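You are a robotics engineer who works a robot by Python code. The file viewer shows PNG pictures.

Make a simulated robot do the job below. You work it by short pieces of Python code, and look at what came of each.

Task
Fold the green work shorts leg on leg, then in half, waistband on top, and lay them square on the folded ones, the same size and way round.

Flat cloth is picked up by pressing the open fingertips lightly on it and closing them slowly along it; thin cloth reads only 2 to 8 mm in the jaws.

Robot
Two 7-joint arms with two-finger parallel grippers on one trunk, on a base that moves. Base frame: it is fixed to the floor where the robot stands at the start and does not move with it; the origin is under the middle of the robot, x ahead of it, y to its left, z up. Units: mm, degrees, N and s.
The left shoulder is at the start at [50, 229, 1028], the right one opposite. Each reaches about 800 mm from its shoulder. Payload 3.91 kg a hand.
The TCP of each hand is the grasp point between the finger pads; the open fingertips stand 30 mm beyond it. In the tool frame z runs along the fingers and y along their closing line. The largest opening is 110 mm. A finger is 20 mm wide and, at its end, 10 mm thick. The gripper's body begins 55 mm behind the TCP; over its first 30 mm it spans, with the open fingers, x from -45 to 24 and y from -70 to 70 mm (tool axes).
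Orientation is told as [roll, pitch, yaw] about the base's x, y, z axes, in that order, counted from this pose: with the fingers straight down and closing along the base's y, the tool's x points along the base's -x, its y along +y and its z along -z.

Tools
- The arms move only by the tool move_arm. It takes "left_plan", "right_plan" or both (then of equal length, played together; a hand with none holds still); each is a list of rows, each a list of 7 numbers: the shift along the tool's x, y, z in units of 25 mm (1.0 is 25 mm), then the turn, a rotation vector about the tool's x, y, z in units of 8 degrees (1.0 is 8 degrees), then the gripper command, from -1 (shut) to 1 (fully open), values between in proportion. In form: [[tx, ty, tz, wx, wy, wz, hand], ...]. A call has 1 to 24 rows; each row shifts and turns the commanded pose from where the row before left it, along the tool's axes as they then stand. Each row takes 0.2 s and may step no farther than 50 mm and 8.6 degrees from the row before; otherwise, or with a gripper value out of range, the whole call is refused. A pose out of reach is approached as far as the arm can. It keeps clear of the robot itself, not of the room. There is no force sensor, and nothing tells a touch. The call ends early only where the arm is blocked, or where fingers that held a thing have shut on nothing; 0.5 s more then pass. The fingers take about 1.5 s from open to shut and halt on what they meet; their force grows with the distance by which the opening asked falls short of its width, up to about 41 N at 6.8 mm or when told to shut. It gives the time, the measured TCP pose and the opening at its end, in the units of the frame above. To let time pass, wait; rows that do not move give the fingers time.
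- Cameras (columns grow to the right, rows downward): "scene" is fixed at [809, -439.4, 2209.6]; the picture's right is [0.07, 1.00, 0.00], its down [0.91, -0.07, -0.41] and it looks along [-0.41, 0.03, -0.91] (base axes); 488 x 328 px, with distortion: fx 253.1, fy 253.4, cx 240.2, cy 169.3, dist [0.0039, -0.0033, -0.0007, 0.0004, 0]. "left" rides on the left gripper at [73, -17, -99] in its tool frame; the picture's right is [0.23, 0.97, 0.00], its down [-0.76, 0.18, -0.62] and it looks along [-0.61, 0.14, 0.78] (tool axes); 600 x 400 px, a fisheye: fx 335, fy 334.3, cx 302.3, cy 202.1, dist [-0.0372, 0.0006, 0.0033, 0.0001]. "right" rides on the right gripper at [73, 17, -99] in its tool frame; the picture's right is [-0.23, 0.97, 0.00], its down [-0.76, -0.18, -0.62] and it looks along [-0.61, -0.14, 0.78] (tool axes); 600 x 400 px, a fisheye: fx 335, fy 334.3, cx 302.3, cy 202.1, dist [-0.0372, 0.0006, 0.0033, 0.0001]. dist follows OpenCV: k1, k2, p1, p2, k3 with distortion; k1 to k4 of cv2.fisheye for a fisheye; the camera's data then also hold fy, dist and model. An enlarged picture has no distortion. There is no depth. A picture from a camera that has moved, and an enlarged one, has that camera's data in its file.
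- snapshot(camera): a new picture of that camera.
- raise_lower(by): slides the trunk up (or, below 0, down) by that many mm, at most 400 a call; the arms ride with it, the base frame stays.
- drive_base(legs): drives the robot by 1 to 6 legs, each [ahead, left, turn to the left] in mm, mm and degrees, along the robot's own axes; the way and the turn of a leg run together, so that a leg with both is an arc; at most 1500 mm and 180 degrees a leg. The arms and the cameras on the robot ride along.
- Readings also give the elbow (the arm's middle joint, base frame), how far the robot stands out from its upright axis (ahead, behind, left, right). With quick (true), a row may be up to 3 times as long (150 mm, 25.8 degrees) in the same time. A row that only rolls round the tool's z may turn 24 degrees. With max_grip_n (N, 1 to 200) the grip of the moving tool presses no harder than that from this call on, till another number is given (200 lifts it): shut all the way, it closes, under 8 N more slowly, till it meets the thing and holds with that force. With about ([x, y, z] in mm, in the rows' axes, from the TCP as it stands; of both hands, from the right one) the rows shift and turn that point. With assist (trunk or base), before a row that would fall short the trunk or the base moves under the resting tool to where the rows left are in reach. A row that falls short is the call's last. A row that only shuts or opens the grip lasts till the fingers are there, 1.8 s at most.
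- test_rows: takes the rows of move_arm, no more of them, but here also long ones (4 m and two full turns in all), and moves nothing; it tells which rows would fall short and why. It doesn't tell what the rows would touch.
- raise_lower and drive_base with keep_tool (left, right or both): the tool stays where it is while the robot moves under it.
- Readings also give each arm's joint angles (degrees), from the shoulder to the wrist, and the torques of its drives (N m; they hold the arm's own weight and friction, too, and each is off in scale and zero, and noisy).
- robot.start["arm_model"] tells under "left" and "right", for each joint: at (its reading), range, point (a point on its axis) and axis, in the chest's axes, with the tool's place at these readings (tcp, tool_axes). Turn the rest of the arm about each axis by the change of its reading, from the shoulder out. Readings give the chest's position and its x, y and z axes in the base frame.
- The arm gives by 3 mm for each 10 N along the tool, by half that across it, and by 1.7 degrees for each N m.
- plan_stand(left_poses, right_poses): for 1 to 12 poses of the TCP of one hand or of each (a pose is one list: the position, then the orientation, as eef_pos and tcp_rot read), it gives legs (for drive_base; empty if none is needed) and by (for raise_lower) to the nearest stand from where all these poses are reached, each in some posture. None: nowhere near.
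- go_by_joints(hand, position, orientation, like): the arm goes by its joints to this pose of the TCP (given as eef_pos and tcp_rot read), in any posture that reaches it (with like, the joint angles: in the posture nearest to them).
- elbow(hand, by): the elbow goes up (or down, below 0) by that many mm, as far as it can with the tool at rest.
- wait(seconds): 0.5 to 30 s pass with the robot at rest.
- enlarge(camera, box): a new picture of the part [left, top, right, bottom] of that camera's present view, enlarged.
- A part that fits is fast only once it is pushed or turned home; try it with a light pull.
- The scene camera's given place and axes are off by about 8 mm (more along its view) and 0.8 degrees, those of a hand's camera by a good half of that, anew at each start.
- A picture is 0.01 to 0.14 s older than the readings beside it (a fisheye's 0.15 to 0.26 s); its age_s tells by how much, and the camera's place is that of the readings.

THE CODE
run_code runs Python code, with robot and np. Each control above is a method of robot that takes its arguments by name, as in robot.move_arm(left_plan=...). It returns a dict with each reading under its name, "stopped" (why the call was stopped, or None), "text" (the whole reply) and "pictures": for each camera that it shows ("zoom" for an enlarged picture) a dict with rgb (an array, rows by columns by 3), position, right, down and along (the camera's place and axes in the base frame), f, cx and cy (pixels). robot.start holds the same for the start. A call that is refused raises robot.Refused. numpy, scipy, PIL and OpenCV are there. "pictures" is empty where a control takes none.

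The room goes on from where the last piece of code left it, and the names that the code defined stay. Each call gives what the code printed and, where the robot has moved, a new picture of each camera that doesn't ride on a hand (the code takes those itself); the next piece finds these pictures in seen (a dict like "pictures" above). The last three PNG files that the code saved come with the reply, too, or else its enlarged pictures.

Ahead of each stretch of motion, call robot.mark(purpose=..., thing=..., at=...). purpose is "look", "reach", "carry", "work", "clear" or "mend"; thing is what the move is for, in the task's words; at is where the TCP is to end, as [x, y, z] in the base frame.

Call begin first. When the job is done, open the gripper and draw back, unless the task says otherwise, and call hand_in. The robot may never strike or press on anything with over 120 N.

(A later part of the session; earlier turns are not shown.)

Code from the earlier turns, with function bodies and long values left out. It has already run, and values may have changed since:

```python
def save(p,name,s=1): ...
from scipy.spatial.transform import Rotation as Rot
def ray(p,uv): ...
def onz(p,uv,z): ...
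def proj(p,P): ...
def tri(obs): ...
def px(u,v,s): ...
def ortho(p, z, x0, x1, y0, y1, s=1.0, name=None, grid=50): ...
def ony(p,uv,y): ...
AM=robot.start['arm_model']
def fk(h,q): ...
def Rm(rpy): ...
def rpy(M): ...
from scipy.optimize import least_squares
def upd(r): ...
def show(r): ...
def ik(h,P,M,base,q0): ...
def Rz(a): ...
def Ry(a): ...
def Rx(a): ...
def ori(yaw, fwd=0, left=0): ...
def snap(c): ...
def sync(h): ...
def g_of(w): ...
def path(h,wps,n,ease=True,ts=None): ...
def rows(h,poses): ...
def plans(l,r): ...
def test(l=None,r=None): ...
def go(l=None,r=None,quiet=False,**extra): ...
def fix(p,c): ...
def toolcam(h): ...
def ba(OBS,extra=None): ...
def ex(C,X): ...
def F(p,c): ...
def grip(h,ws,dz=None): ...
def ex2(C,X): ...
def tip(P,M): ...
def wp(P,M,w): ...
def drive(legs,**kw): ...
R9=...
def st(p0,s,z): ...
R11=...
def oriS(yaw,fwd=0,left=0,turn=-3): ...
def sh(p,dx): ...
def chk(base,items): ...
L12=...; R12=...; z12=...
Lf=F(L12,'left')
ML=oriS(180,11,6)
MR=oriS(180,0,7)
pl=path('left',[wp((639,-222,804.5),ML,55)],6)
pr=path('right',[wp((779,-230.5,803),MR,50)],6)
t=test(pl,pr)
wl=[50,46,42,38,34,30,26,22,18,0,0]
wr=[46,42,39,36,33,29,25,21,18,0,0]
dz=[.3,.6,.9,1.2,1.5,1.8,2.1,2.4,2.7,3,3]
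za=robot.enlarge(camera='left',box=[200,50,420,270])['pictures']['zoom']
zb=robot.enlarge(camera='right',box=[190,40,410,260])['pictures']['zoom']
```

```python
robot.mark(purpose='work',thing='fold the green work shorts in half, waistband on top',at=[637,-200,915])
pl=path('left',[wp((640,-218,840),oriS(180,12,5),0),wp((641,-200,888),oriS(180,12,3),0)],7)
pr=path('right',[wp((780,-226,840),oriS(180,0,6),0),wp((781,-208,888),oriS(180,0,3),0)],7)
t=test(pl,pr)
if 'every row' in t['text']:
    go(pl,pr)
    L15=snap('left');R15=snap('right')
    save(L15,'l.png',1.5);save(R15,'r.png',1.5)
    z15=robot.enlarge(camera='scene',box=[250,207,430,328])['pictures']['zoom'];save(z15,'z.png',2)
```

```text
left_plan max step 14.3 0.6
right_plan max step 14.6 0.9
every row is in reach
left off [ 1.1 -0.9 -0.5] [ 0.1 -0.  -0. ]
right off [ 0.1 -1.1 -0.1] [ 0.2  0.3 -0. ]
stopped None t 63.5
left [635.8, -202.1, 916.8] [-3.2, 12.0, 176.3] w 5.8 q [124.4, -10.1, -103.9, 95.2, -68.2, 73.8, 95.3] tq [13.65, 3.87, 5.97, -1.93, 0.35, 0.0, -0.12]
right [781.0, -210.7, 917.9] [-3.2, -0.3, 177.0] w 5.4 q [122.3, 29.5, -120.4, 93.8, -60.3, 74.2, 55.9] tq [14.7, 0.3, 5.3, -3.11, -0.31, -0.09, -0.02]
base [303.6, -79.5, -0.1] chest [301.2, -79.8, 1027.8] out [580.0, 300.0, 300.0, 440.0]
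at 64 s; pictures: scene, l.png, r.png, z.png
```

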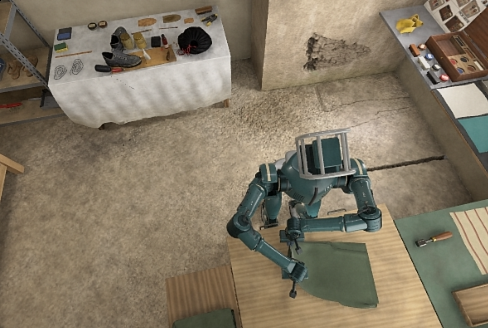

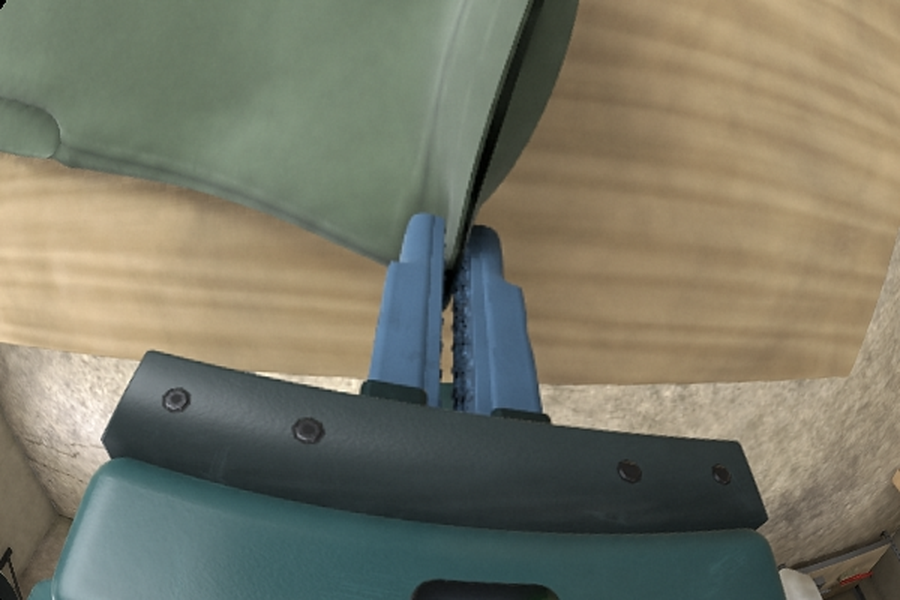

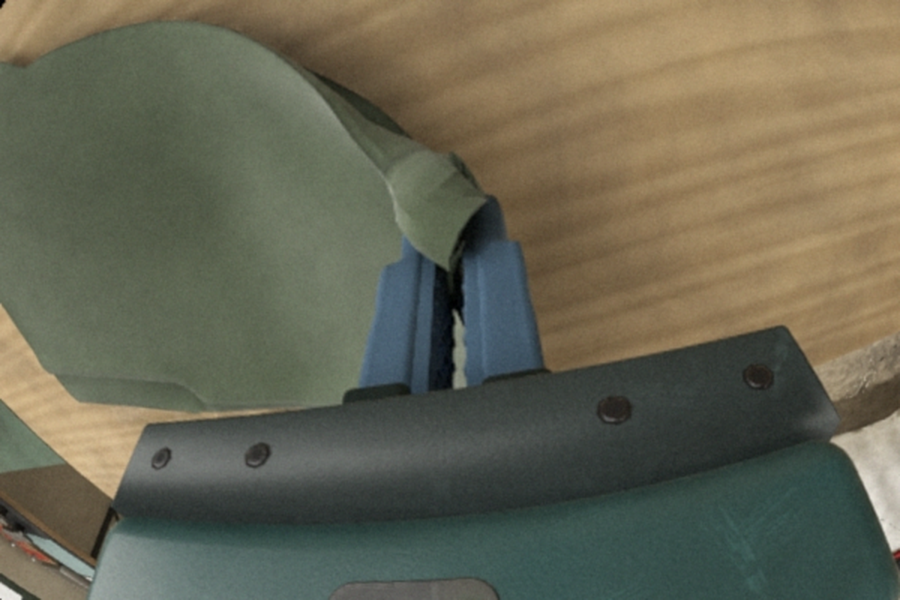

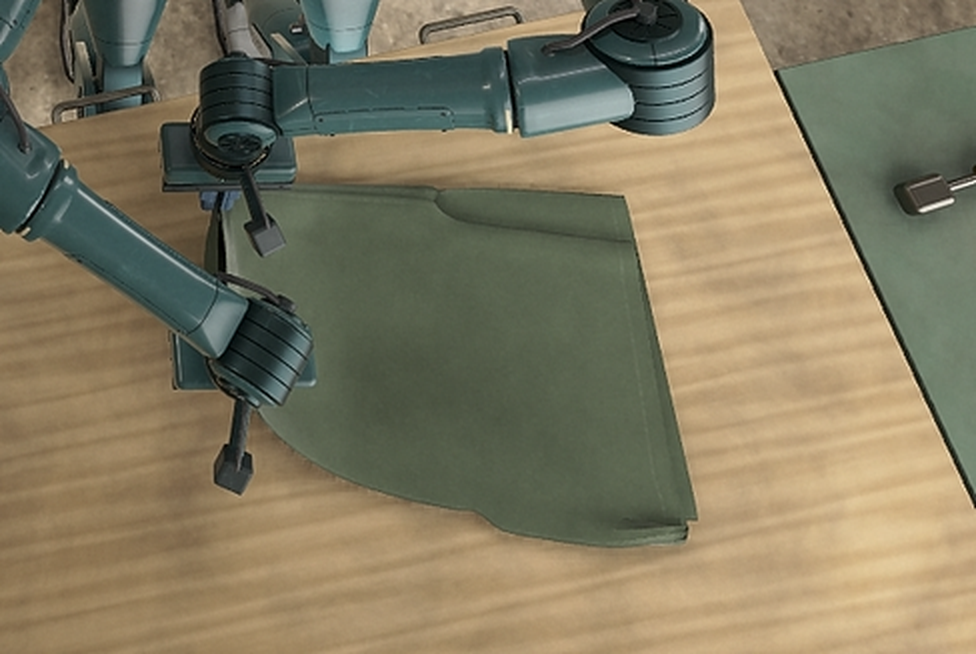

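```python
Z=F(z15,'scene')
for n,uv,zz in(('iLow',(625,197),803),('iUp',(635,241),811),('oLow',(696,520),804),('oUp',(688,538),815),('crotch',(438,189),812)):
    print(n,onz(Z,px(*uv,2),zz).round(0))
za=robot.enlarge(camera='left',box=[230,0,450,220])['pictures']['zoom'];save(za,'za.png',1.4)
zb=robot.enlarge(camera='right',box=[170,10,390,230])['pictures']['zoom'];save(zb,'zb.png',1.4)
```

```text
iLow [655. 216. 803.]
iUp [698. 211. 811.]
oLow [937. 205. 804.]
oUp [950. 189. 815.]
crotch [637.  32. 812.]
at 64 s; pictures: za.png, zb.png
```

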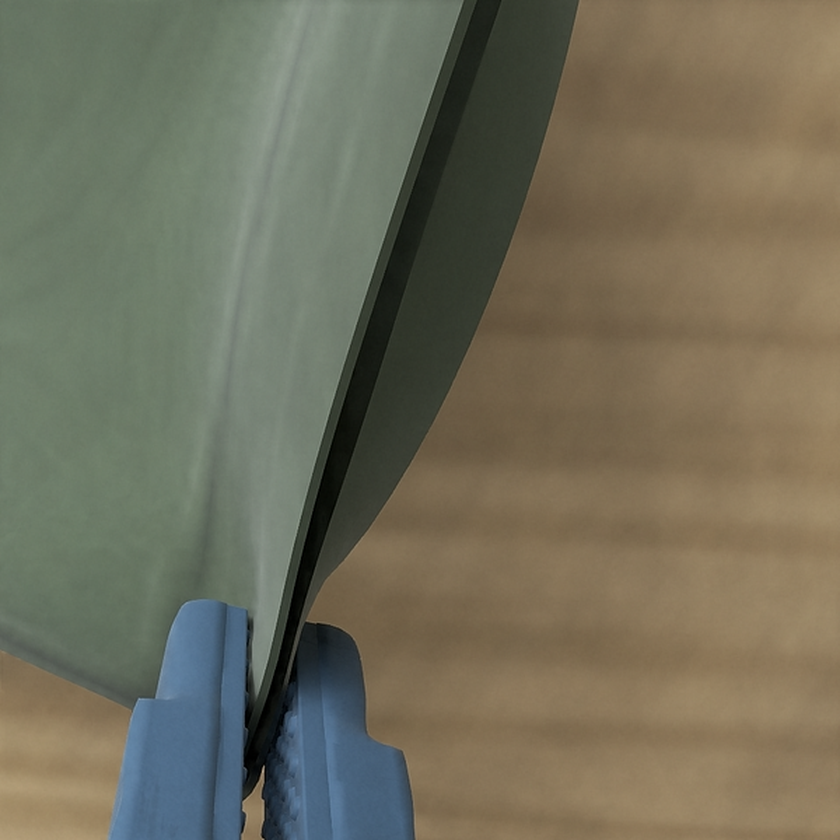

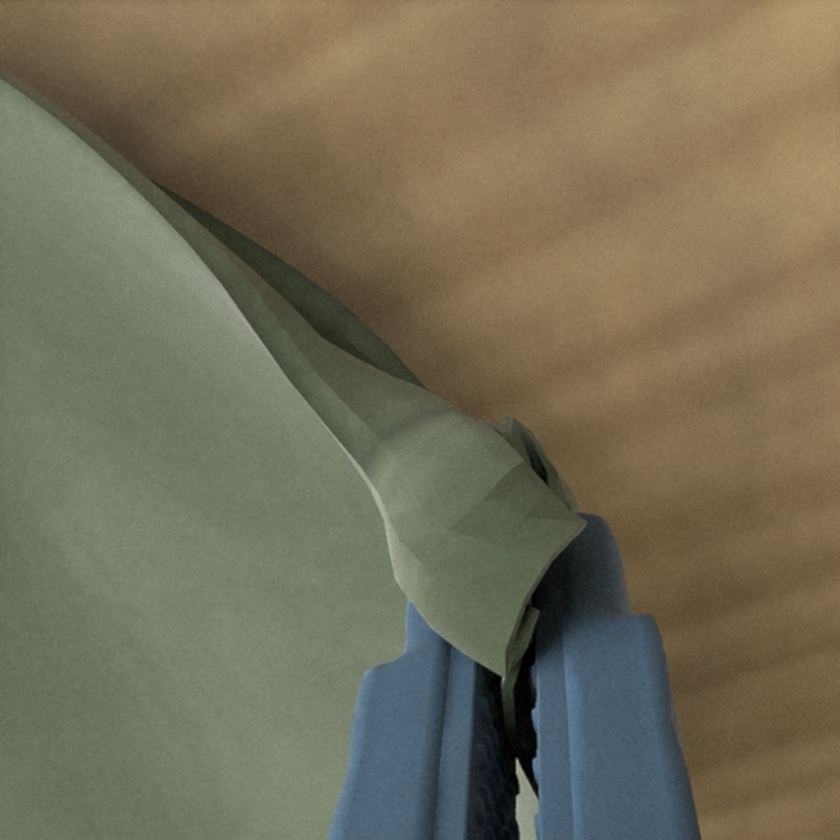

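```python
robot.mark(purpose='work',thing='fold the green work shorts in half, waistband on top',at=[650,198,857])
pl=path('left',[wp((642,-170,928),oriS(180,12,0),0),wp((643,-125,963),oriS(180,12,-4),0)],6)
pr=path('right',[wp((782,-175,928),oriS(180,0,0),0),wp((783,-128,963),oriS(180,0,-4),0)],6)
t=test(pl,pr)
if 'every row' in t['text']:
    go(pl,pr,quiet=True)
    drive([[0,230,0]])
    pl=path('left',[wp((650,150,915),oriS(180,12,-14),0),wp((653,184,838),oriS(180,12,-24),0)],9)
    pr=path('right',[wp((790,148,915),oriS(180,1,-14),0),wp((793,182,838),oriS(180,1,-24),0)],9)
    t=test(pl,pr)
    if 'every row' in t['text']:
        go(pl,pr)
    L16=snap('left');R16=snap('right')
    save(L16,'l.png',1.5);save(R16,'r.png',1.5)
    z16=robot.enlarge(camera='scene',box=[280,207,430,308])['pictures']['zoom'];save(z16,'z.png',2)
```

```text
left_plan max step 21.3 1.5
right_plan max step 22.0 1.5
every row is in reach
left off [ 1.  -0.8 -0.4] [ 0.2 -0.2  0.1]
right off [-0.6 -1.6  0.3] [0.  0.  0.1]
stopped stopped in leg 1: the robot was blocked (the scanner: something stands in the base's way); the commanded pose is now the measured one t 71.7
left [638.2, 51.2, 990.9] [3.9, 12.1, 178.0] w 5.8 q [129.4, 10.8, -97.9, 108.8, -65.2, 75.3, 91.8] tq [13.48, 1.67, 5.55, -2.66, -0.01, -0.13, -0.07]
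right [782.3, 47.9, 992.9] [3.9, 0.0, 177.3] w 5.3 q [126.1, 12.0, -114.7, 78.4, -54.2, 87.3, 59.5] tq [14.8, 1.76, 4.84, -3.3, -0.22, 0.12, -0.01]
base [302.8, 92.7, 0.3] chest [301.1, 94.5, 1028.2] out [580.0, 300.0, 320.0, 350.0]
left_plan max step 25.7 3.0
right_plan max step 26.0 3.0
right hand would fall short: row 8, 9 (row 8: joint 2 at its end (1 is at the shoulder); short by 6.0 mm and 1.0 degrees; no clear posture reaches the last pose from here; it does with the base 71.0 mm ahead and 71.0 to the left; it does with the tool turned by [30.0, -1.0, 0.0] degrees about the base axes; with assist the robot looks for a place from which the rows are in reach)
at 72 s; pictures: scene, l.png, r.png, z.png
```

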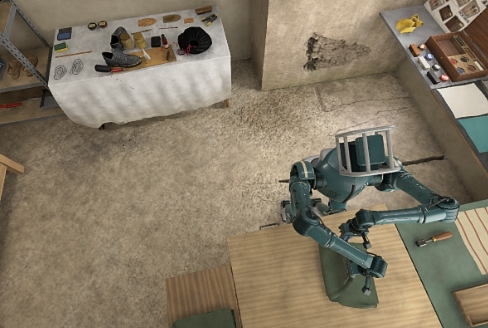

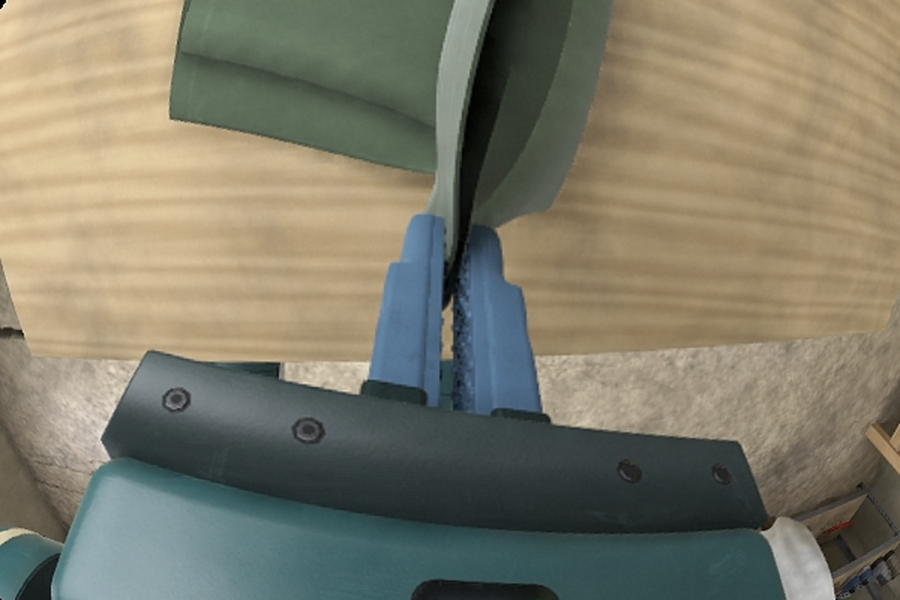

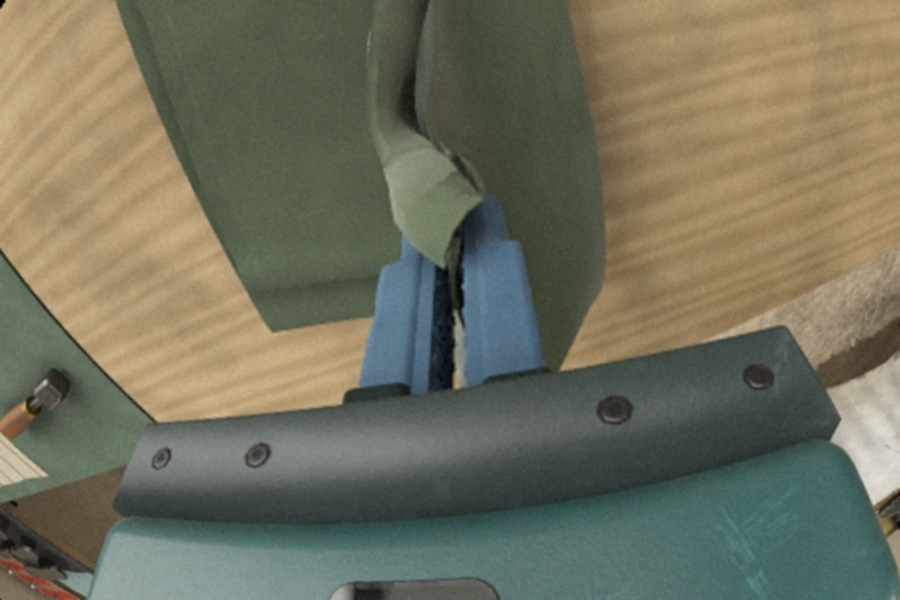

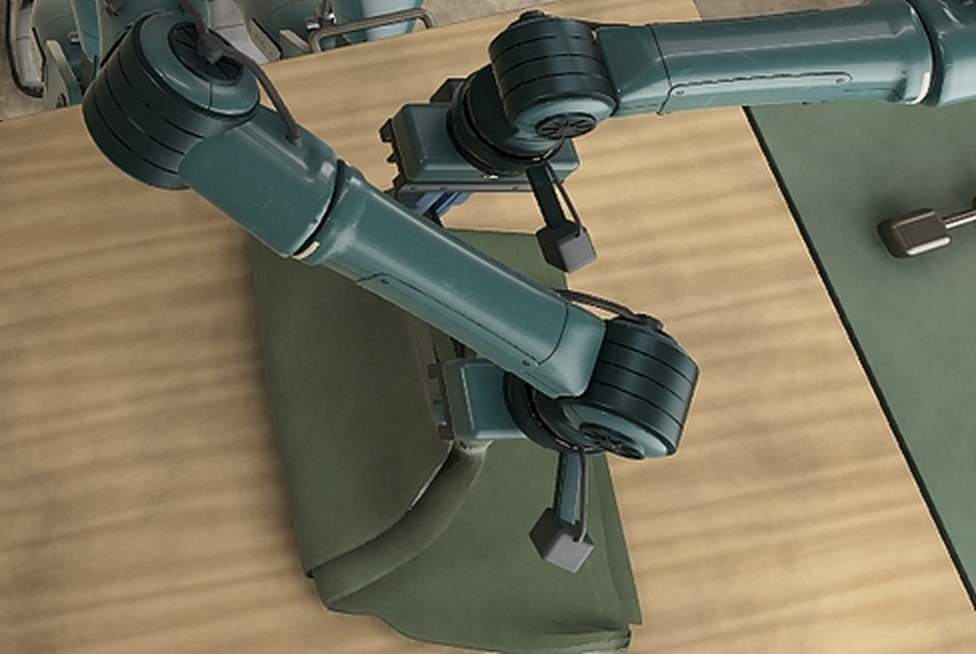

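```python
pl=path('left',[wp((647,110,945),oriS(180,12,-9),0),wp((651,155,905),oriS(180,12,-15),0),wp((653,184,838),oriS(180,12,-20),0)],11)
pr=path('right',[wp((787,108,945),oriS(180,1,-8),0),wp((791,153,905),oriS(180,1,-11),0),wp((793,182,838),oriS(180,1,-13),0)],11)
t=test(pl,pr)
if 'every row' in t['text']:
    robot.mark(purpose='work',thing='fold the green work shorts in half, waistband on top',at=list(map(float,pl[-1][0].round(0))))
    go(pl,pr)
    L17=snap('left');R17=snap('right')
    save(L17,'l.png',1.5);save(R17,'r.png',1.5)
    z17=robot.enlarge(camera='scene',box=[290,220,430,314])['pictures']['zoom'];save(z17,'z.png',2)
```

```text
left_plan max step 23.2 2.1
right_plan max step 23.0 1.3
every row is in reach
left off [0.  0.5 0.1] [-0.1 -0.2  0.3]
right off [-1.1  0.5 -0.1] [ 0.3  0.2 -0.1]
stopped None t 74.3
left [647.3, 194.8, 865.7] [20.5, 11.5, -178.5] w 5.8 q [114.1, 49.2, -112.9, 135.6, -92.3, 54.7, 85.9] tq [11.83, -2.73, 4.98, 0.24, 0.47, -0.53, -0.04]
right [791.7, 189.3, 867.1] [12.7, 0.8, 177.1] w 5.3 q [107.2, -18.9, -117.3, 48.8, -61.8, 88.9, 63.7] tq [15.95, 3.71, 2.47, -4.25, -0.94, -0.06, 0.05]
base [302.8, 92.7, 0.3] chest [301.0, 94.6, 1028.1] out [590.0, 300.0, 520.0, 300.0]
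at 76 s; pictures: scene, l.png, r.png, z.png
```

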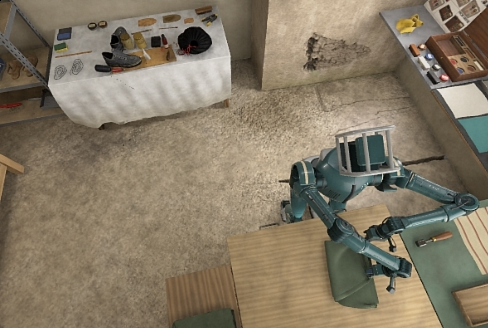

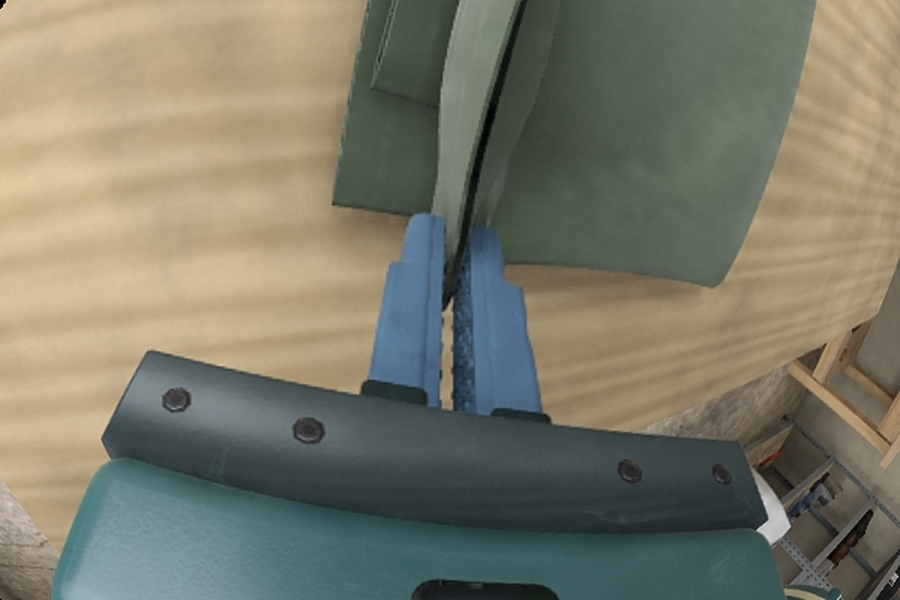

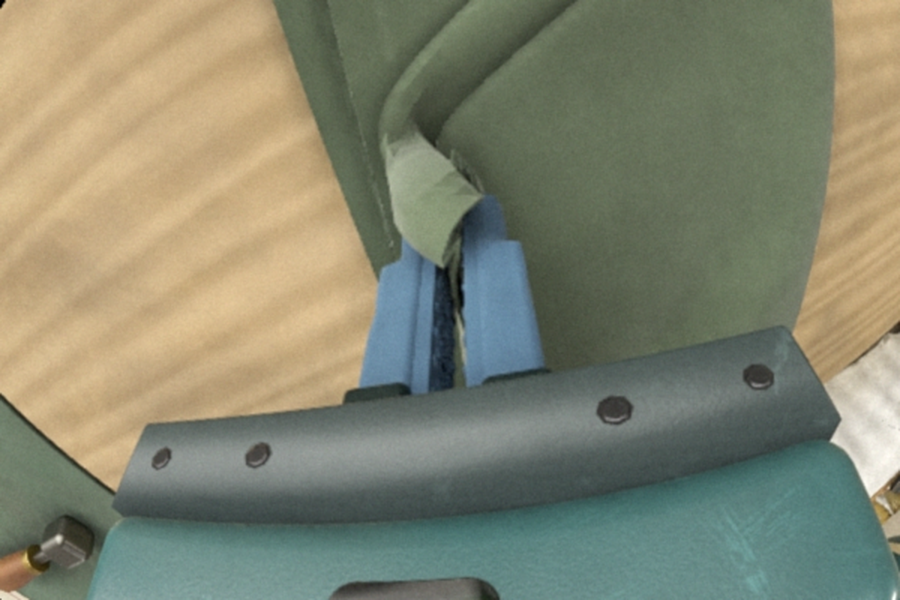

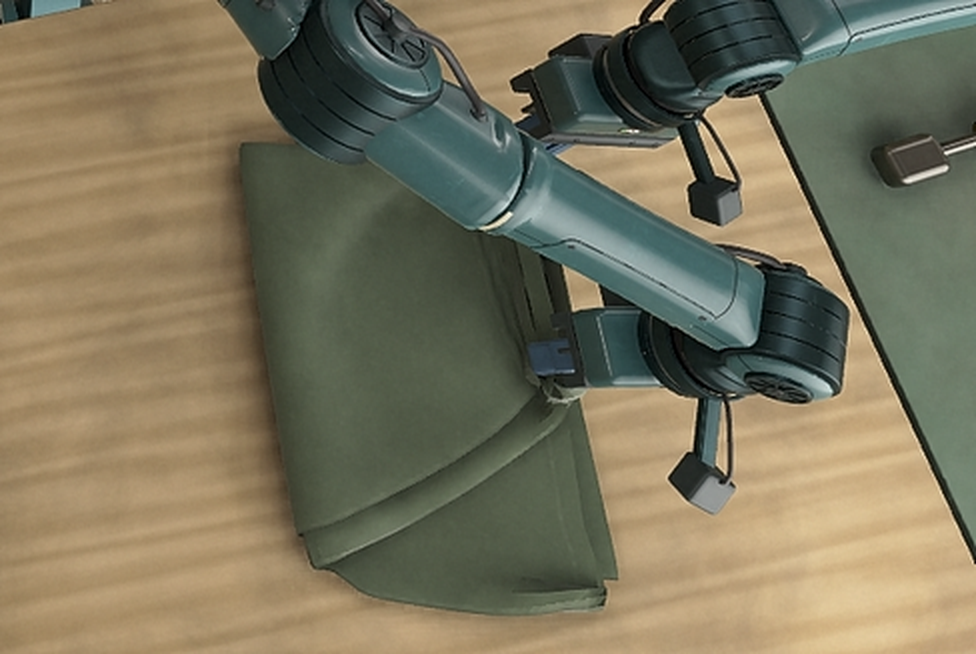

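```python
a=ortho(F(z17,'scene'),815,580,1000,-100,320,2.2,'o1.png',50)
print('fold near',tri([(F(L17,'left'),px(717,287,1.5)),(F(z17,'scene'),px(241,144,2))]))
print('iLow',onz(F(L17,'left'),px(332,206,1.5),803).round(0),'iUp',onz(F(L17,'left'),px(372,88,1.5),811).round(0))
za=robot.enlarge(camera='left',box=[210,0,450,240])['pictures']['zoom'];save(za,'za.png',1.4)
```

```text
fold near (array([628.9,  -1.6, 816.1]), [0.0, 0.0])
iLow [656. 214. 803.] iUp [700. 208. 811.]
at 76 s; pictures: o1.png, za.png
```

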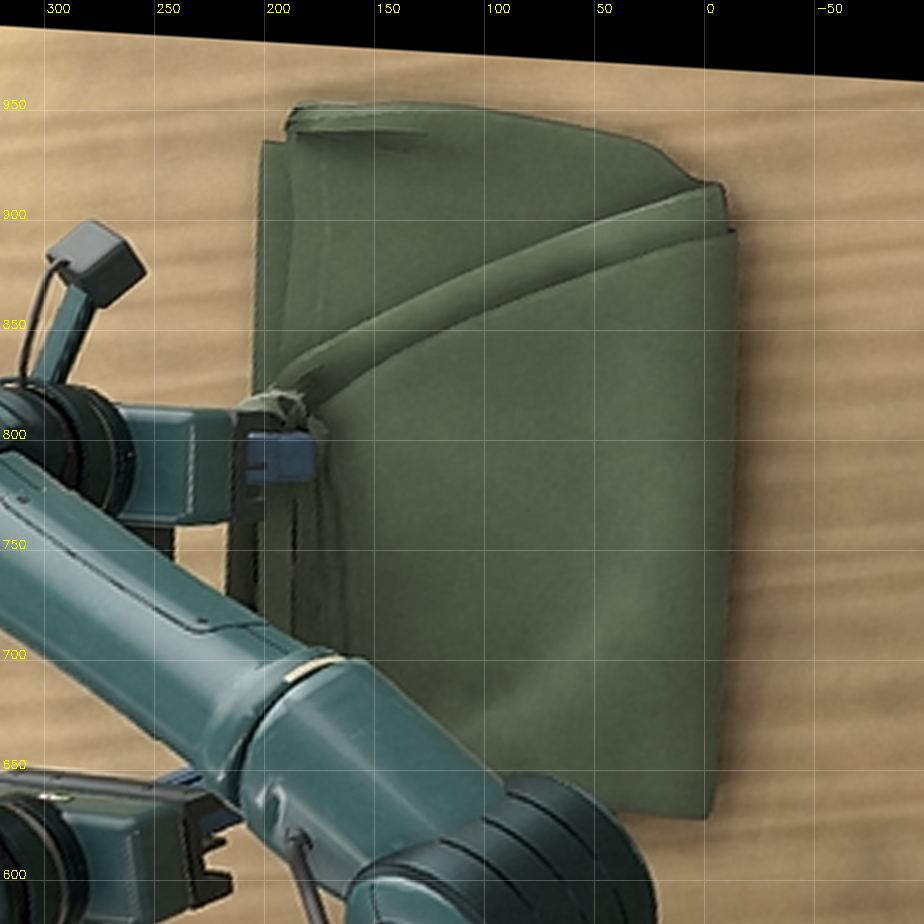

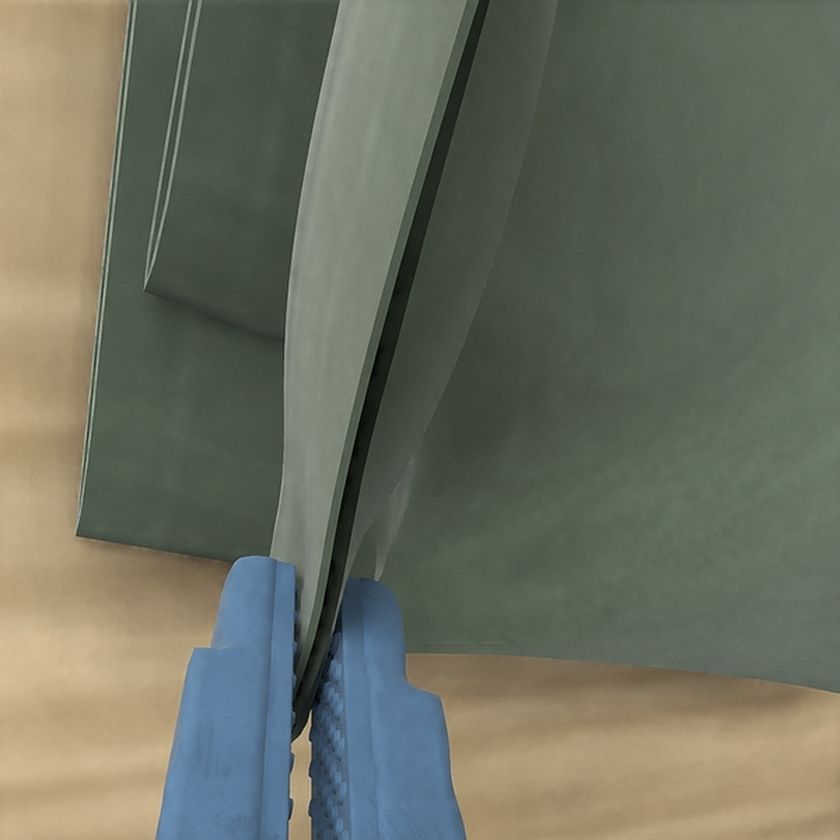

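```python
robot.mark(purpose='work',thing='lay the waistband of the green work shorts down',at=[648,187,858])
pl=path('left',[wp((653,186,829),oriS(180,12,-20),0),wp((653,185,830),oriS(180,12,-12),45),wp((653,183,829),oriS(180,12,0),84)],11,ease=False,ts=[2,6,11])
pr=path('right',[wp((793,184,830),oriS(180,1,-13),0),wp((793,183,831),oriS(180,1,-8),45),wp((793,181,830),oriS(180,1,0),84)],11,ease=False,ts=[2,6,11])
# no small steps of the opening while nearly shut
pl=[(P,M,(0 if w<14 else w)) for P,M,w in pl];pr=[(P,M,(0 if w<14 else w)) for P,M,w in pr]
t=test(pl,pr)
if 'every row' in t['text']:
    go(pl,pr)
    L18=snap('left');R18=snap('right')
    save(L18,'l.png',1.5);save(R18,'r.png',1.5)
    z18=robot.enlarge(camera='scene',box=[290,220,430,314])['pictures']['zoom'];save(z18,'z.png',2)
```

```text
left_plan max step 6.2 2.4
right_plan max step 5.5 1.6
every row is in reach
left off [-0.1  0.1  0.6] [-0.  -0.1  0. ]
right off [-0.5  0.2 -0.1] [-0.  -0.1  0. ]
stopped None t 78.4
left [646.7, 183.4, 858.9] [0.0, 12.1, 177.0] w 84.2 q [118.0, 30.8, -113.6, 130.5, -89.3, 69.0, 93.7] tq [14.11, -0.81, 5.61, -1.25, -0.13, -0.07, 0.01]
right [792.0, 181.2, 859.9] [0.0, 1.1, 177.0] w 83.8 q [108.0, -7.6, -113.9, 63.6, -62.6, 75.6, 67.2] tq [16.32, 2.73, 4.52, -2.42, -0.12, 0.05, 0.03]
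base [302.8, 92.7, 0.3] chest [301.2, 94.6, 1027.0] out [590.0, 300.0, 440.0, 300.0]
at 79 s; pictures: scene, l.png, r.png, z.png
```

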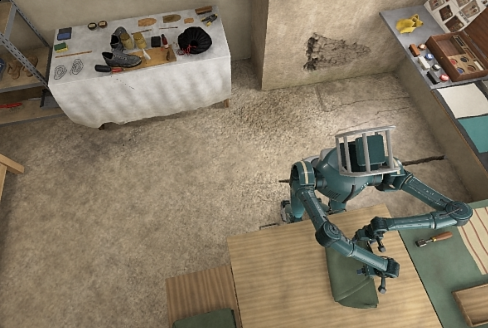

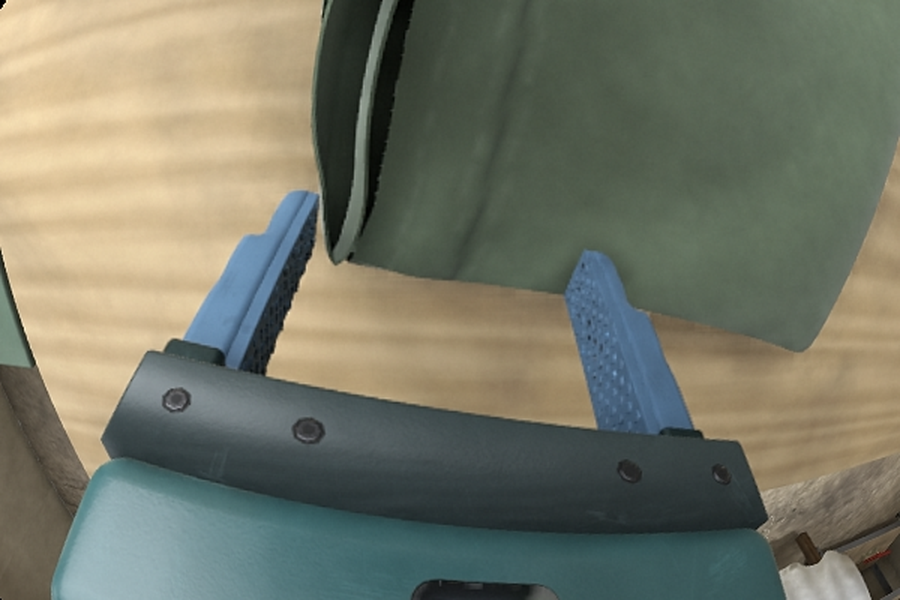

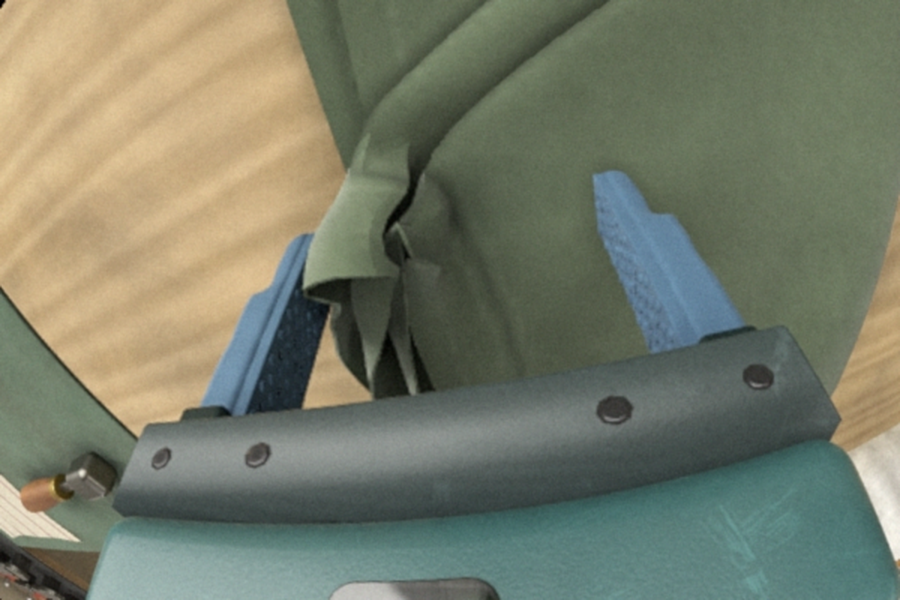

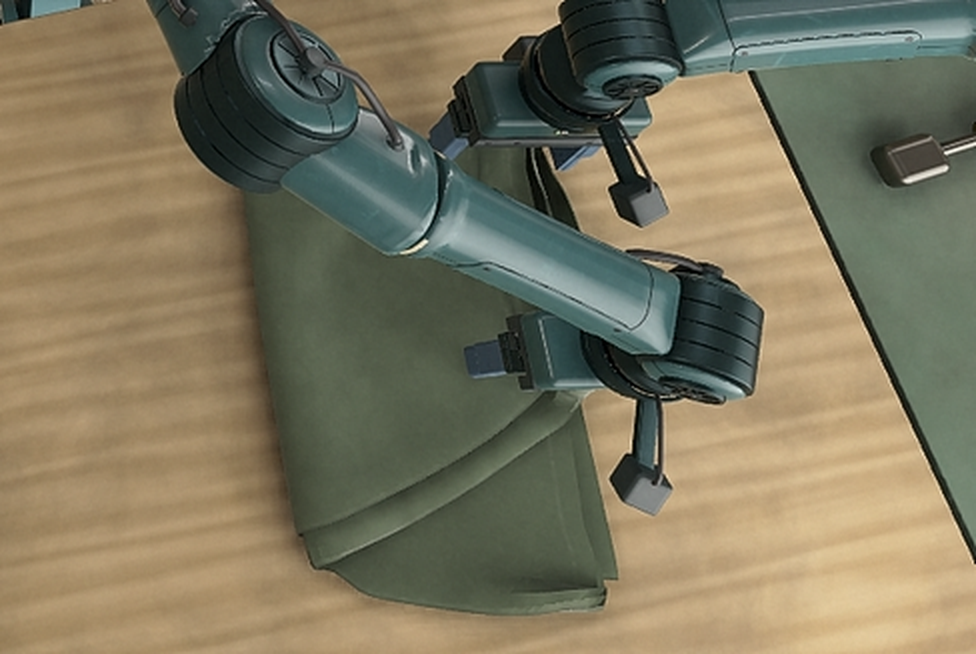

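```python
robot.mark(purpose='clear',thing='smooth the waistband of the green work shorts and draw back',at=[652,262,900])
pl=path('left',[wp((654,215,831),oriS(180,12,5),84),wp((656,262,833),oriS(180,12,10),84),wp((656,272,875),oriS(180,12,12),84)],13,ease=False,ts=[4,10,13])
pr=path('right',[wp((794,213,832),oriS(180,1,5),84),wp((796,260,834),oriS(180,1,10),84),wp((796,270,875),oriS(180,1,12),84)],13,ease=False,ts=[4,10,13])
t=test(pl,pr)
if 'every row' in t['text']:
    go(pl,pr)
    L19=snap('left');R19=snap('right')
    save(L19,'l.png',1.5);save(R19,'r.png',1.5)
    z19=robot.enlarge(camera='scene',box=[290,220,430,314])['pictures']['zoom'];save(z19,'z.png',2)
```

```text
left_plan max step 19.0 1.3
right_plan max step 18.6 1.2
every row is in reach
left off [-0.4 -0.1  0.5] [ 0.1  0.  -0. ]
right off [-0.5  0.3 -0.3] [ 0.1 -0.   0. ]
stopped None t 81.6
left [649.1, 266.1, 904.2] [-12.4, 11.7, 174.4] w 84.2 q [127.5, 40.5, -115.9, 133.0, -82.9, 82.0, 81.3] tq [13.47, -2.75, 5.36, -1.28, -0.17, 0.14, -0.13]
right [794.7, 264.1, 904.0] [-12.1, 1.0, 176.8] w 83.8 q [106.7, -15.6, -106.4, 50.1, -59.9, 73.7, 64.5] tq [15.36, 3.27, 4.41, -2.37, 0.02, -0.16, -0.03]
base [302.8, 92.7, 0.3] chest [301.0, 94.5, 1028.3] out [590.0, 300.0, 490.0, 300.0]
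at 82 s; pictures: scene, l.png, r.png, z.png
```

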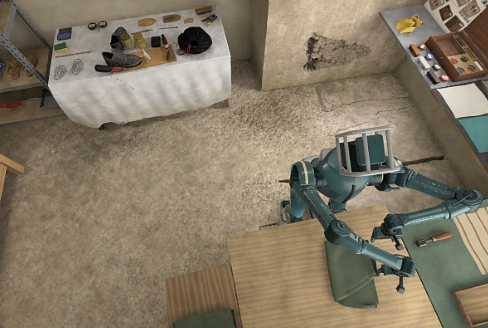

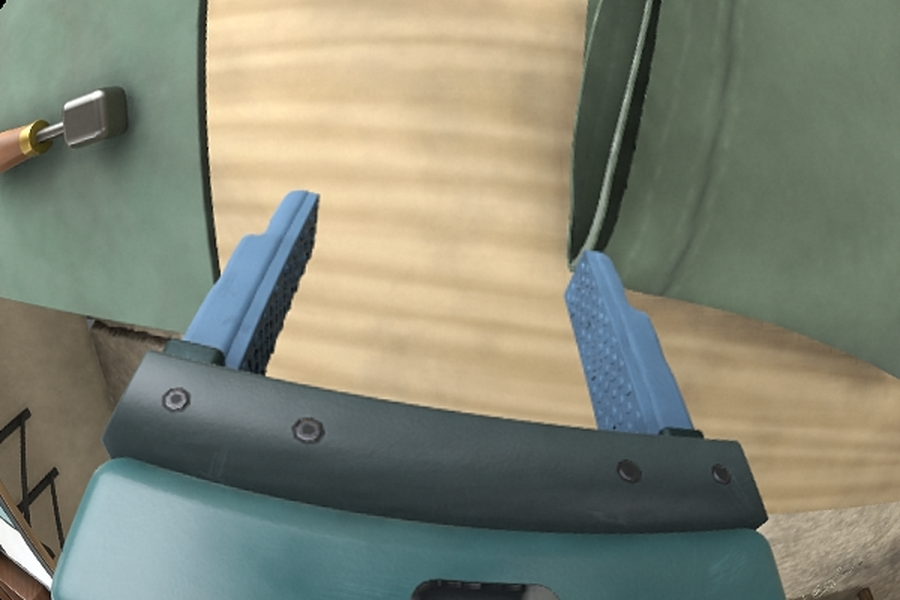

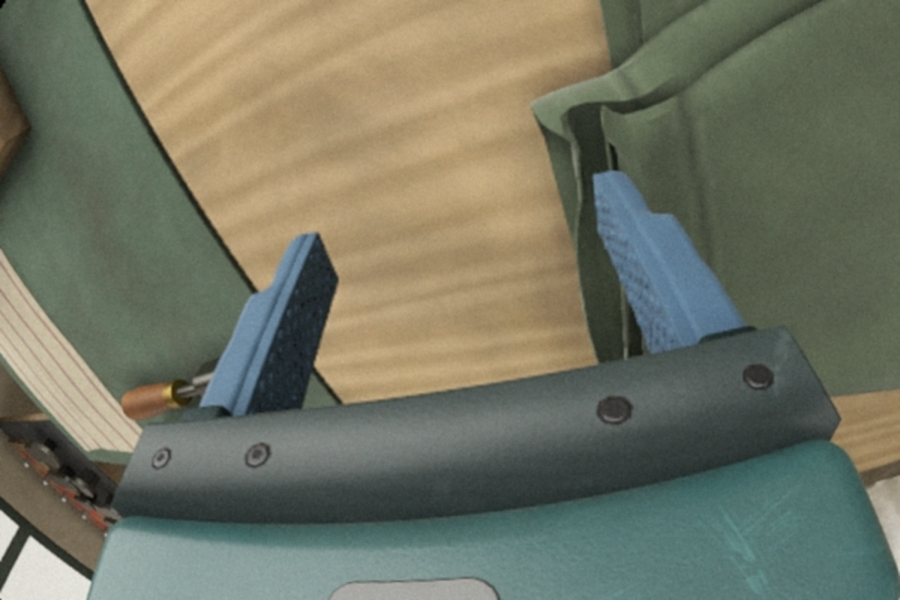

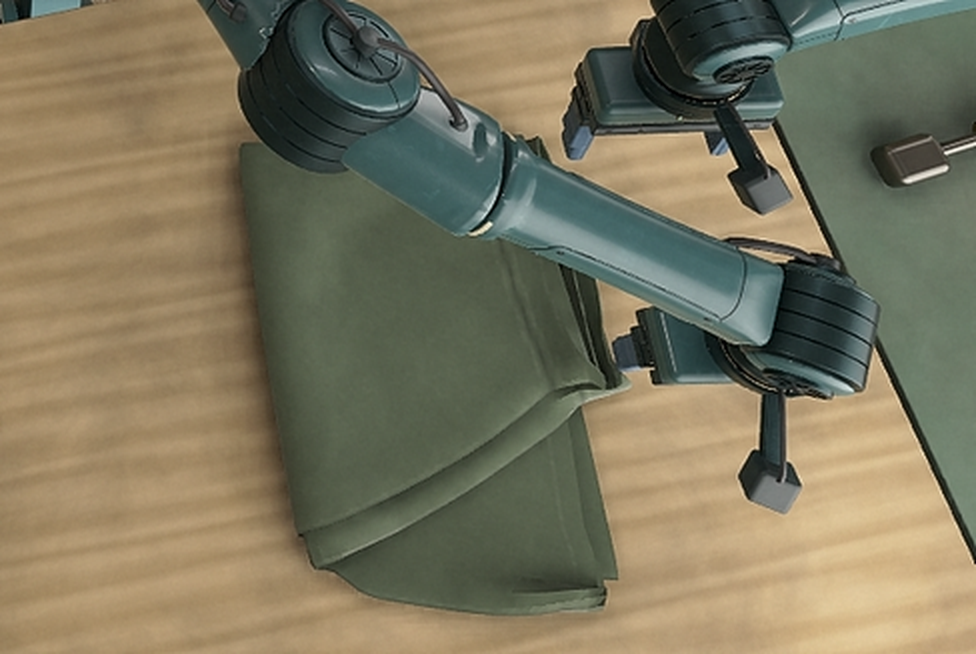

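```python
def oriP(fwd,az=9.5): return Rz(az)@ori(90,fwd)
for b in[(470,-780,8),(470,-760,12),(440,-740,8),(500,-800,12)]:
    for cz in(1130,1180):
        chk((*b,cz),[('left',wp((1160,-505,1060),oriP(42),0)),('right',wp((1195,-715,1060),oriP(42),0)),('left',wp((925,-542,838),oriP(45),0)),('right',wp((958,-752,838),oriP(45),0))])
ML=oriS(180,3,17,-2.5);MR=oriS(180,0,17,-2.5)
PL=np.array([655,21,809.5]);PR=np.array([868,10.5,810.])
pl=path('left',[wp((656,120,885),oriS(180,7,15,-2.5),60),wp(PL-48*ML[:,2],ML,44)],12)
pr=path('right',[wp((845,112,885),oriS(180,0,15,-2.5),60),wp(PR-48*MR[:,2],MR,44)],12)
t=test(pl,pr)
if 'every row' in t['text']:
    robot.mark(purpose='reach',thing='cross fold of the folded green work shorts',at=list(map(float,pl[-1][0].round(0))))
    go(pl,pr)
    L20=snap('left');R20=snap('right')
    save(L20,'l.png',1.5);save(R20,'r.png',1.5)
    z20=robot.enlarge(camera='scene',box=[290,220,430,314])['pictures']['zoom'];save(z20,'z.png',2)
```

```text
(470, -780, 8, 1130) l [110, 25, -108, 65, -100, 58, -42] e0 | r [104, 5, -100, 50, -104, 63, 140] e0 | l [106, 36, -138, 125, -155, 64, 30] e0 | r [57, 25, -80, 114, -161, 90, 169] e15
(470, -780, 8, 1180) l [107, 25, -112, 68, -103, 53, -37] e0 | r [99, 6, -99, 53, -111, 61, 143] e0 | l [101, 29, -144, 120, -161, 62, 39] e3 | r [56, 25, -83, 108, -161, 83, 169] e33
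(470, -760, 12, 1130) l [108, 15, -107, 59, -98, 58, -43] e0 | r [104, 16, -97, 61, -110, 66, 143] e0 | l [105, 26, -136, 122, -152, 64, 31] e0 | r [54, 34, -77, 120, -161, 91, 169] e18
(470, -760, 12, 1180) l [105, 16, -111, 61, -101, 53, -38] e0 | r [98, 17, -95, 64, -116, 64, 146] e0 | l [98, 23, -139, 116, -158, 63, 37] e0 | r [53, 34, -80, 114, -161, 84, 169] e37
(440, -740, 8, 1130) l [107, 14, -107, 52, -97, 58, -45] e0 | r [104, 7, -101, 44, -100, 60, 132] e0 | l [105, 26, -135, 118, -149, 63, 31] e0 | r [59, 33, -81, 114, -161, 83, 169] e3
(440, -740, 8, 1180) l [104, 15, -111, 55, -100, 53, -40] e0 | r [99, 8, -101, 48, -106, 57, 136] e0 | l [98, 23, -139, 113, -155, 62, 37] e0 | r [57, 32, -84, 109, -161, 77, 169] e21
(500, -800, 12, 1130) l [110, 25, -107, 70, -100, 58, -42] e0 | r [104, 13, -96, 64, -112, 70, 149] e0 | l [106, 37, -139, 128, -158, 63, 29] e0 | r [54, 25, -76, 118, -161, 97, 169] e32
(500, -800, 12, 1180) l [108, 25, -112, 72, -103, 52, -36] e0 | r [97, 14, -94, 67, -119, 68, 153] e0 | l [102, 29, -144, 122, -161, 62, 37] e11 | r [52, 26, -80, 113, -161, 90, 169] e49
left_plan max step 26.7 1.0
right_plan max step 28.5 0.6
every row is in reach
left off [-0.  -0.  -0.1] [-0.  -0.1 -0. ]
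right off [-0.2 -0.4 -0.3] [ 0.2 -0.   0.1]
stopped None t 84.5
left [649.9, -1.6, 883.9] [-17.0, 3.0, 176.6] w 43.2 q [116.1, -14.0, -106.8, 84.7, -64.9, 88.1, 87.6] tq [16.08, 3.99, 5.52, -1.7, 0.05, 0.25, -0.14]
right [866.8, -12.7, 884.3] [-17.2, 0.0, 177.6] w 42.8 q [104.7, 26.5, -108.3, 71.5, -61.0, 71.7, 41.8] tq [16.74, -0.08, 5.87, -1.39, 0.25, -0.12, 0.03]
base [302.8, 92.7, 0.3] chest [300.9, 94.5, 1027.8] out [660.0, 300.0, 300.0, 420.0]
at 85 s; pictures: scene, l.png, r.png, z.png
```

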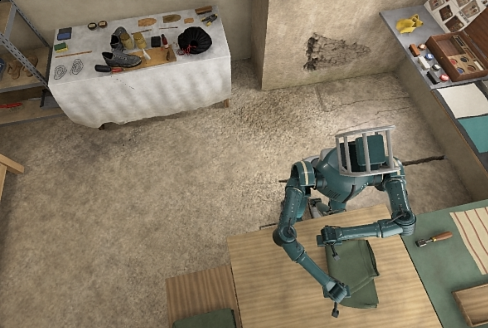

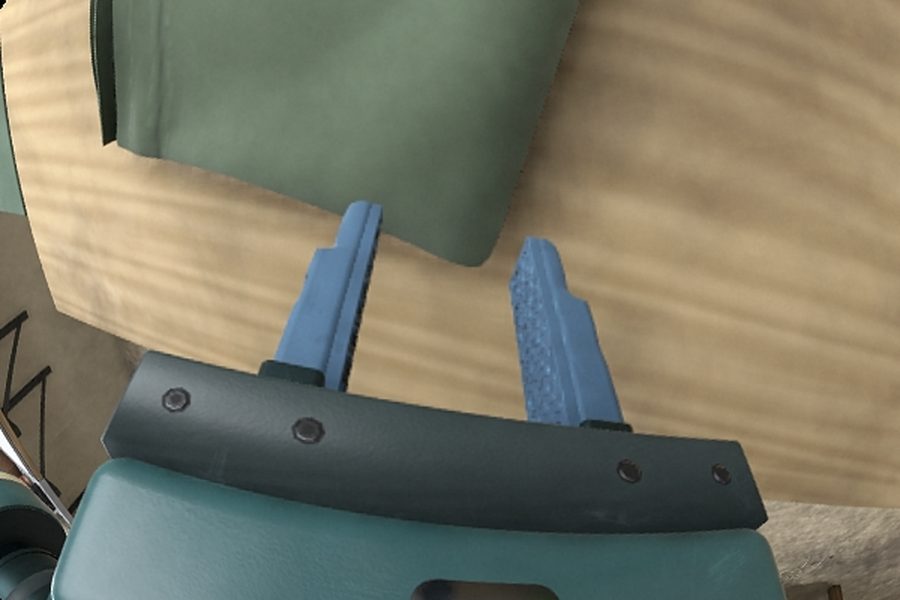

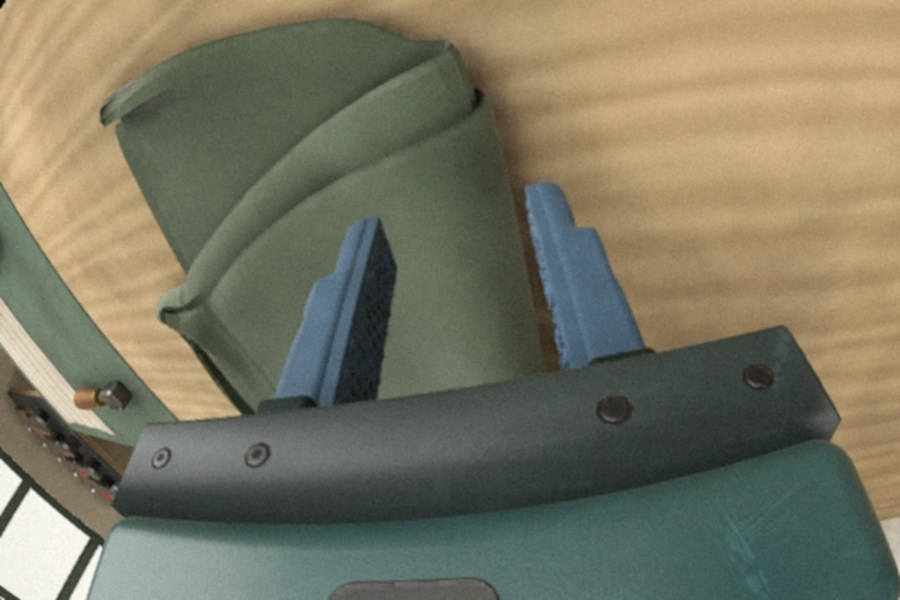

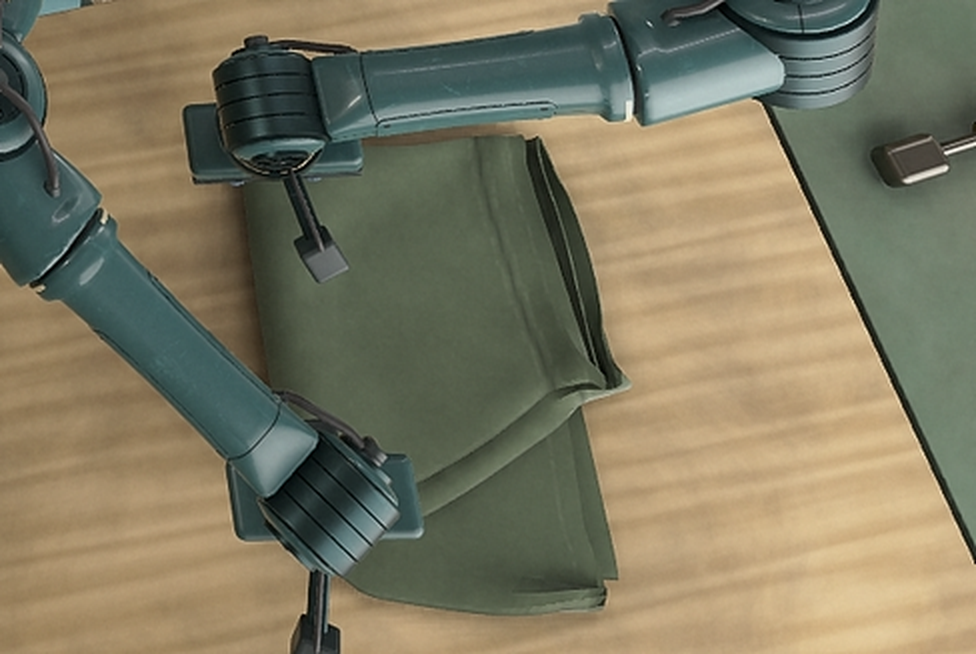

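```python
def ikc(h,P,M,base,q0):
    # prefers mid-range joints
    bx,by,hd,cz=base;Rb=Rz(hd);Pl=Rb.T@(np.array(P,float)-[bx,by,cz]);Ml=Rb.T@M
    rg=np.array(AM[h]['range']);mid=rg.mean(1);hw=(rg[:,1]-rg[:,0])/2
    def f(q):
        p,Mm,_,_=fk(h,q)
        return np.r_[p-Pl,Rot.from_matrix(Mm@Ml.T).as_rotvec()*300,((q-mid)/hw)**4*1.0]
    s=least_squares(f,np.clip(q0,rg[:,0]+1.1,rg[:,1]-1.1),bounds=(rg[:,0]+1,rg[:,1]-1))
    return s.x,np.linalg.norm(s.fun[:6])
for b in[(450,-760,8,1130),(450,-760,8,1080),(450,-700,0,1130),(450,-800,15,1130)]:
    print(b)
    for h,a,c in(('left',(1160,-505),(925,-542)),('right',(1195,-715),(958,-752))):
        q=np.array([110,10,-100,60,-80,65,-50. if h=='left' else 130])
        for s,tl in((0,42),(.5,35),(1,20),(1,30),(1,40)):
            P=np.r_[np.array(a)*(1-s)+np.array(c)*s,1060-222*s]
            Pw,M,_=wp(P,oriP(tl),0);q,e=ikc(h,Pw,M,b,q);print('  ',h,s,tl,q.round(0).astype(int).tolist(),round(e,1))
print('foldR outer',tri([(F(R20,'right'),px(484,95,1.5)),(F(z17,'scene'),px(298,533,2))]))
print('foldL',tri([(F(L20,'left'),px(484,263,1.5)),(F(L18,'left'),px(806,349,1.5)),(F(z17,'scene'),px(241,144,2))]))
a=ortho(F(L20,'left'),816,600,720,-50,90,5,'o1.png',20)
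a=ortho(F(R20,'right'),816,810,940,-60,80,5,'o2.png',20)
```

```text
(450, -760, 8, 1130)
   left 0 42 [102, 20, -94, 57, -108, 64, -46] 0.0
   left 0.5 35 [96, 35, -98, 93, -117, 69, -24] 0.0
   left 1 20 [84, 40, -99, 107, -118, 73, -16] 0.0
   left 1 30 [83, 42, -101, 114, -132, 72, -6] 0.0
   left 1 40 [82, 43, -106, 119, -148, 72, 3] 0.0
   right 0 42 [100, 5, -91, 45, -110, 65, 133] 0.0
   right 0.5 35 [82, 21, -79, 85, -129, 81, 152] 0.0
   right 1 20 [65, 25, -75, 100, -130, 90, 158] 0.0
   right 1 30 [57, 26, -71, 107, -146, 91, 160] 0.0
   right 1 40 [53, 27, -72, 112, -160, 89, 162] 0.0
(450, -760, 8, 1080)
   left 0 42 [106, 18, -93, 52, -105, 67, -50] 0.0
   left 0.5 35 [101, 34, -97, 92, -112, 72, -27] 0.0
   left 1 20 [92, 41, -99, 109, -110, 76, -16] 0.0
   left 1 30 [91, 43, -101, 117, -124, 75, -8] 0.0
   left 1 40 [89, 44, -104, 123, -140, 75, 1] 0.0
   right 0 42 [105, 3, -91, 38, -105, 67, 128] 0.0
   right 0.5 35 [90, 21, -81, 84, -121, 82, 152] 0.0
   right 1 20 [75, 26, -79, 102, -121, 91, 161] 0.0
   right 1 30 [65, 26, -72, 110, -138, 95, 162] 0.0
   right 1 40 [59, 27, -71, 115, -153, 94, 162] 0.0
(450, -700, 0, 1130)
   left 0 42 [104, 27, -97, 69, -112, 68, -34] 0.0
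   left 0.5 35 [98, 38, -100, 100, -119, 73, -13] 0.0
   left 1 20 [86, 41, -101, 113, -119, 76, -3] 0.0
   left 1 30 [86, 42, -105, 119, -133, 77, 6] 0.0
   left 1 40 [86, 40, -112, 123, -147, 79, 16] 0.0
   right 0 42 [100, 0, -90, 39, -105, 61, 124] 0.0
   right 0.5 35 [84, 19, -81, 83, -125, 75, 146] 0.0
   right 1 20 [69, 25, -79, 99, -126, 85, 152] 0.0
   right 1 30 [60, 27, -74, 107, -142, 85, 153] 0.0
   right 1 40 [53, 28, -72, 112, -157, 83, 155] 0.0
(450, -800, 15, 1130)
   left 0 42 [100, 9, -92, 42, -104, 60, -59] 0.0
   left 0.5 35 [94, 29, -96, 84, -115, 65, -33] 0.0
   left 1 20 [84, 36, -98, 101, -115, 71, -25] 0.0
   left 1 30 [82, 39, -100, 108, -130, 68, -16] 0.0
   left 1 40 [80, 41, -103, 114, -146, 67, -6] 0.0
   right 0 42 [100, 11, -90, 51, -114, 68, 139] 0.0
   right 0.5 35 [80, 24, -76, 87, -132, 85, 156] 0.0
   right 1 20 [62, 26, -72, 102, -133, 94, 163] 0.0
   right 1 30 [55, 27, -69, 108, -148, 95, 163] 0.0
   right 1 40 [51, 27, -71, 113, -162, 93, 166] 0.0
foldR outer (array([895. ,  -9.2, 808.6]), [2.6, 2.6])
foldL (array([629.9,  -1.5, 815. ]), [0.7, 0.6, 1.2])
at 85 s; pictures: o1.png, o2.png
```

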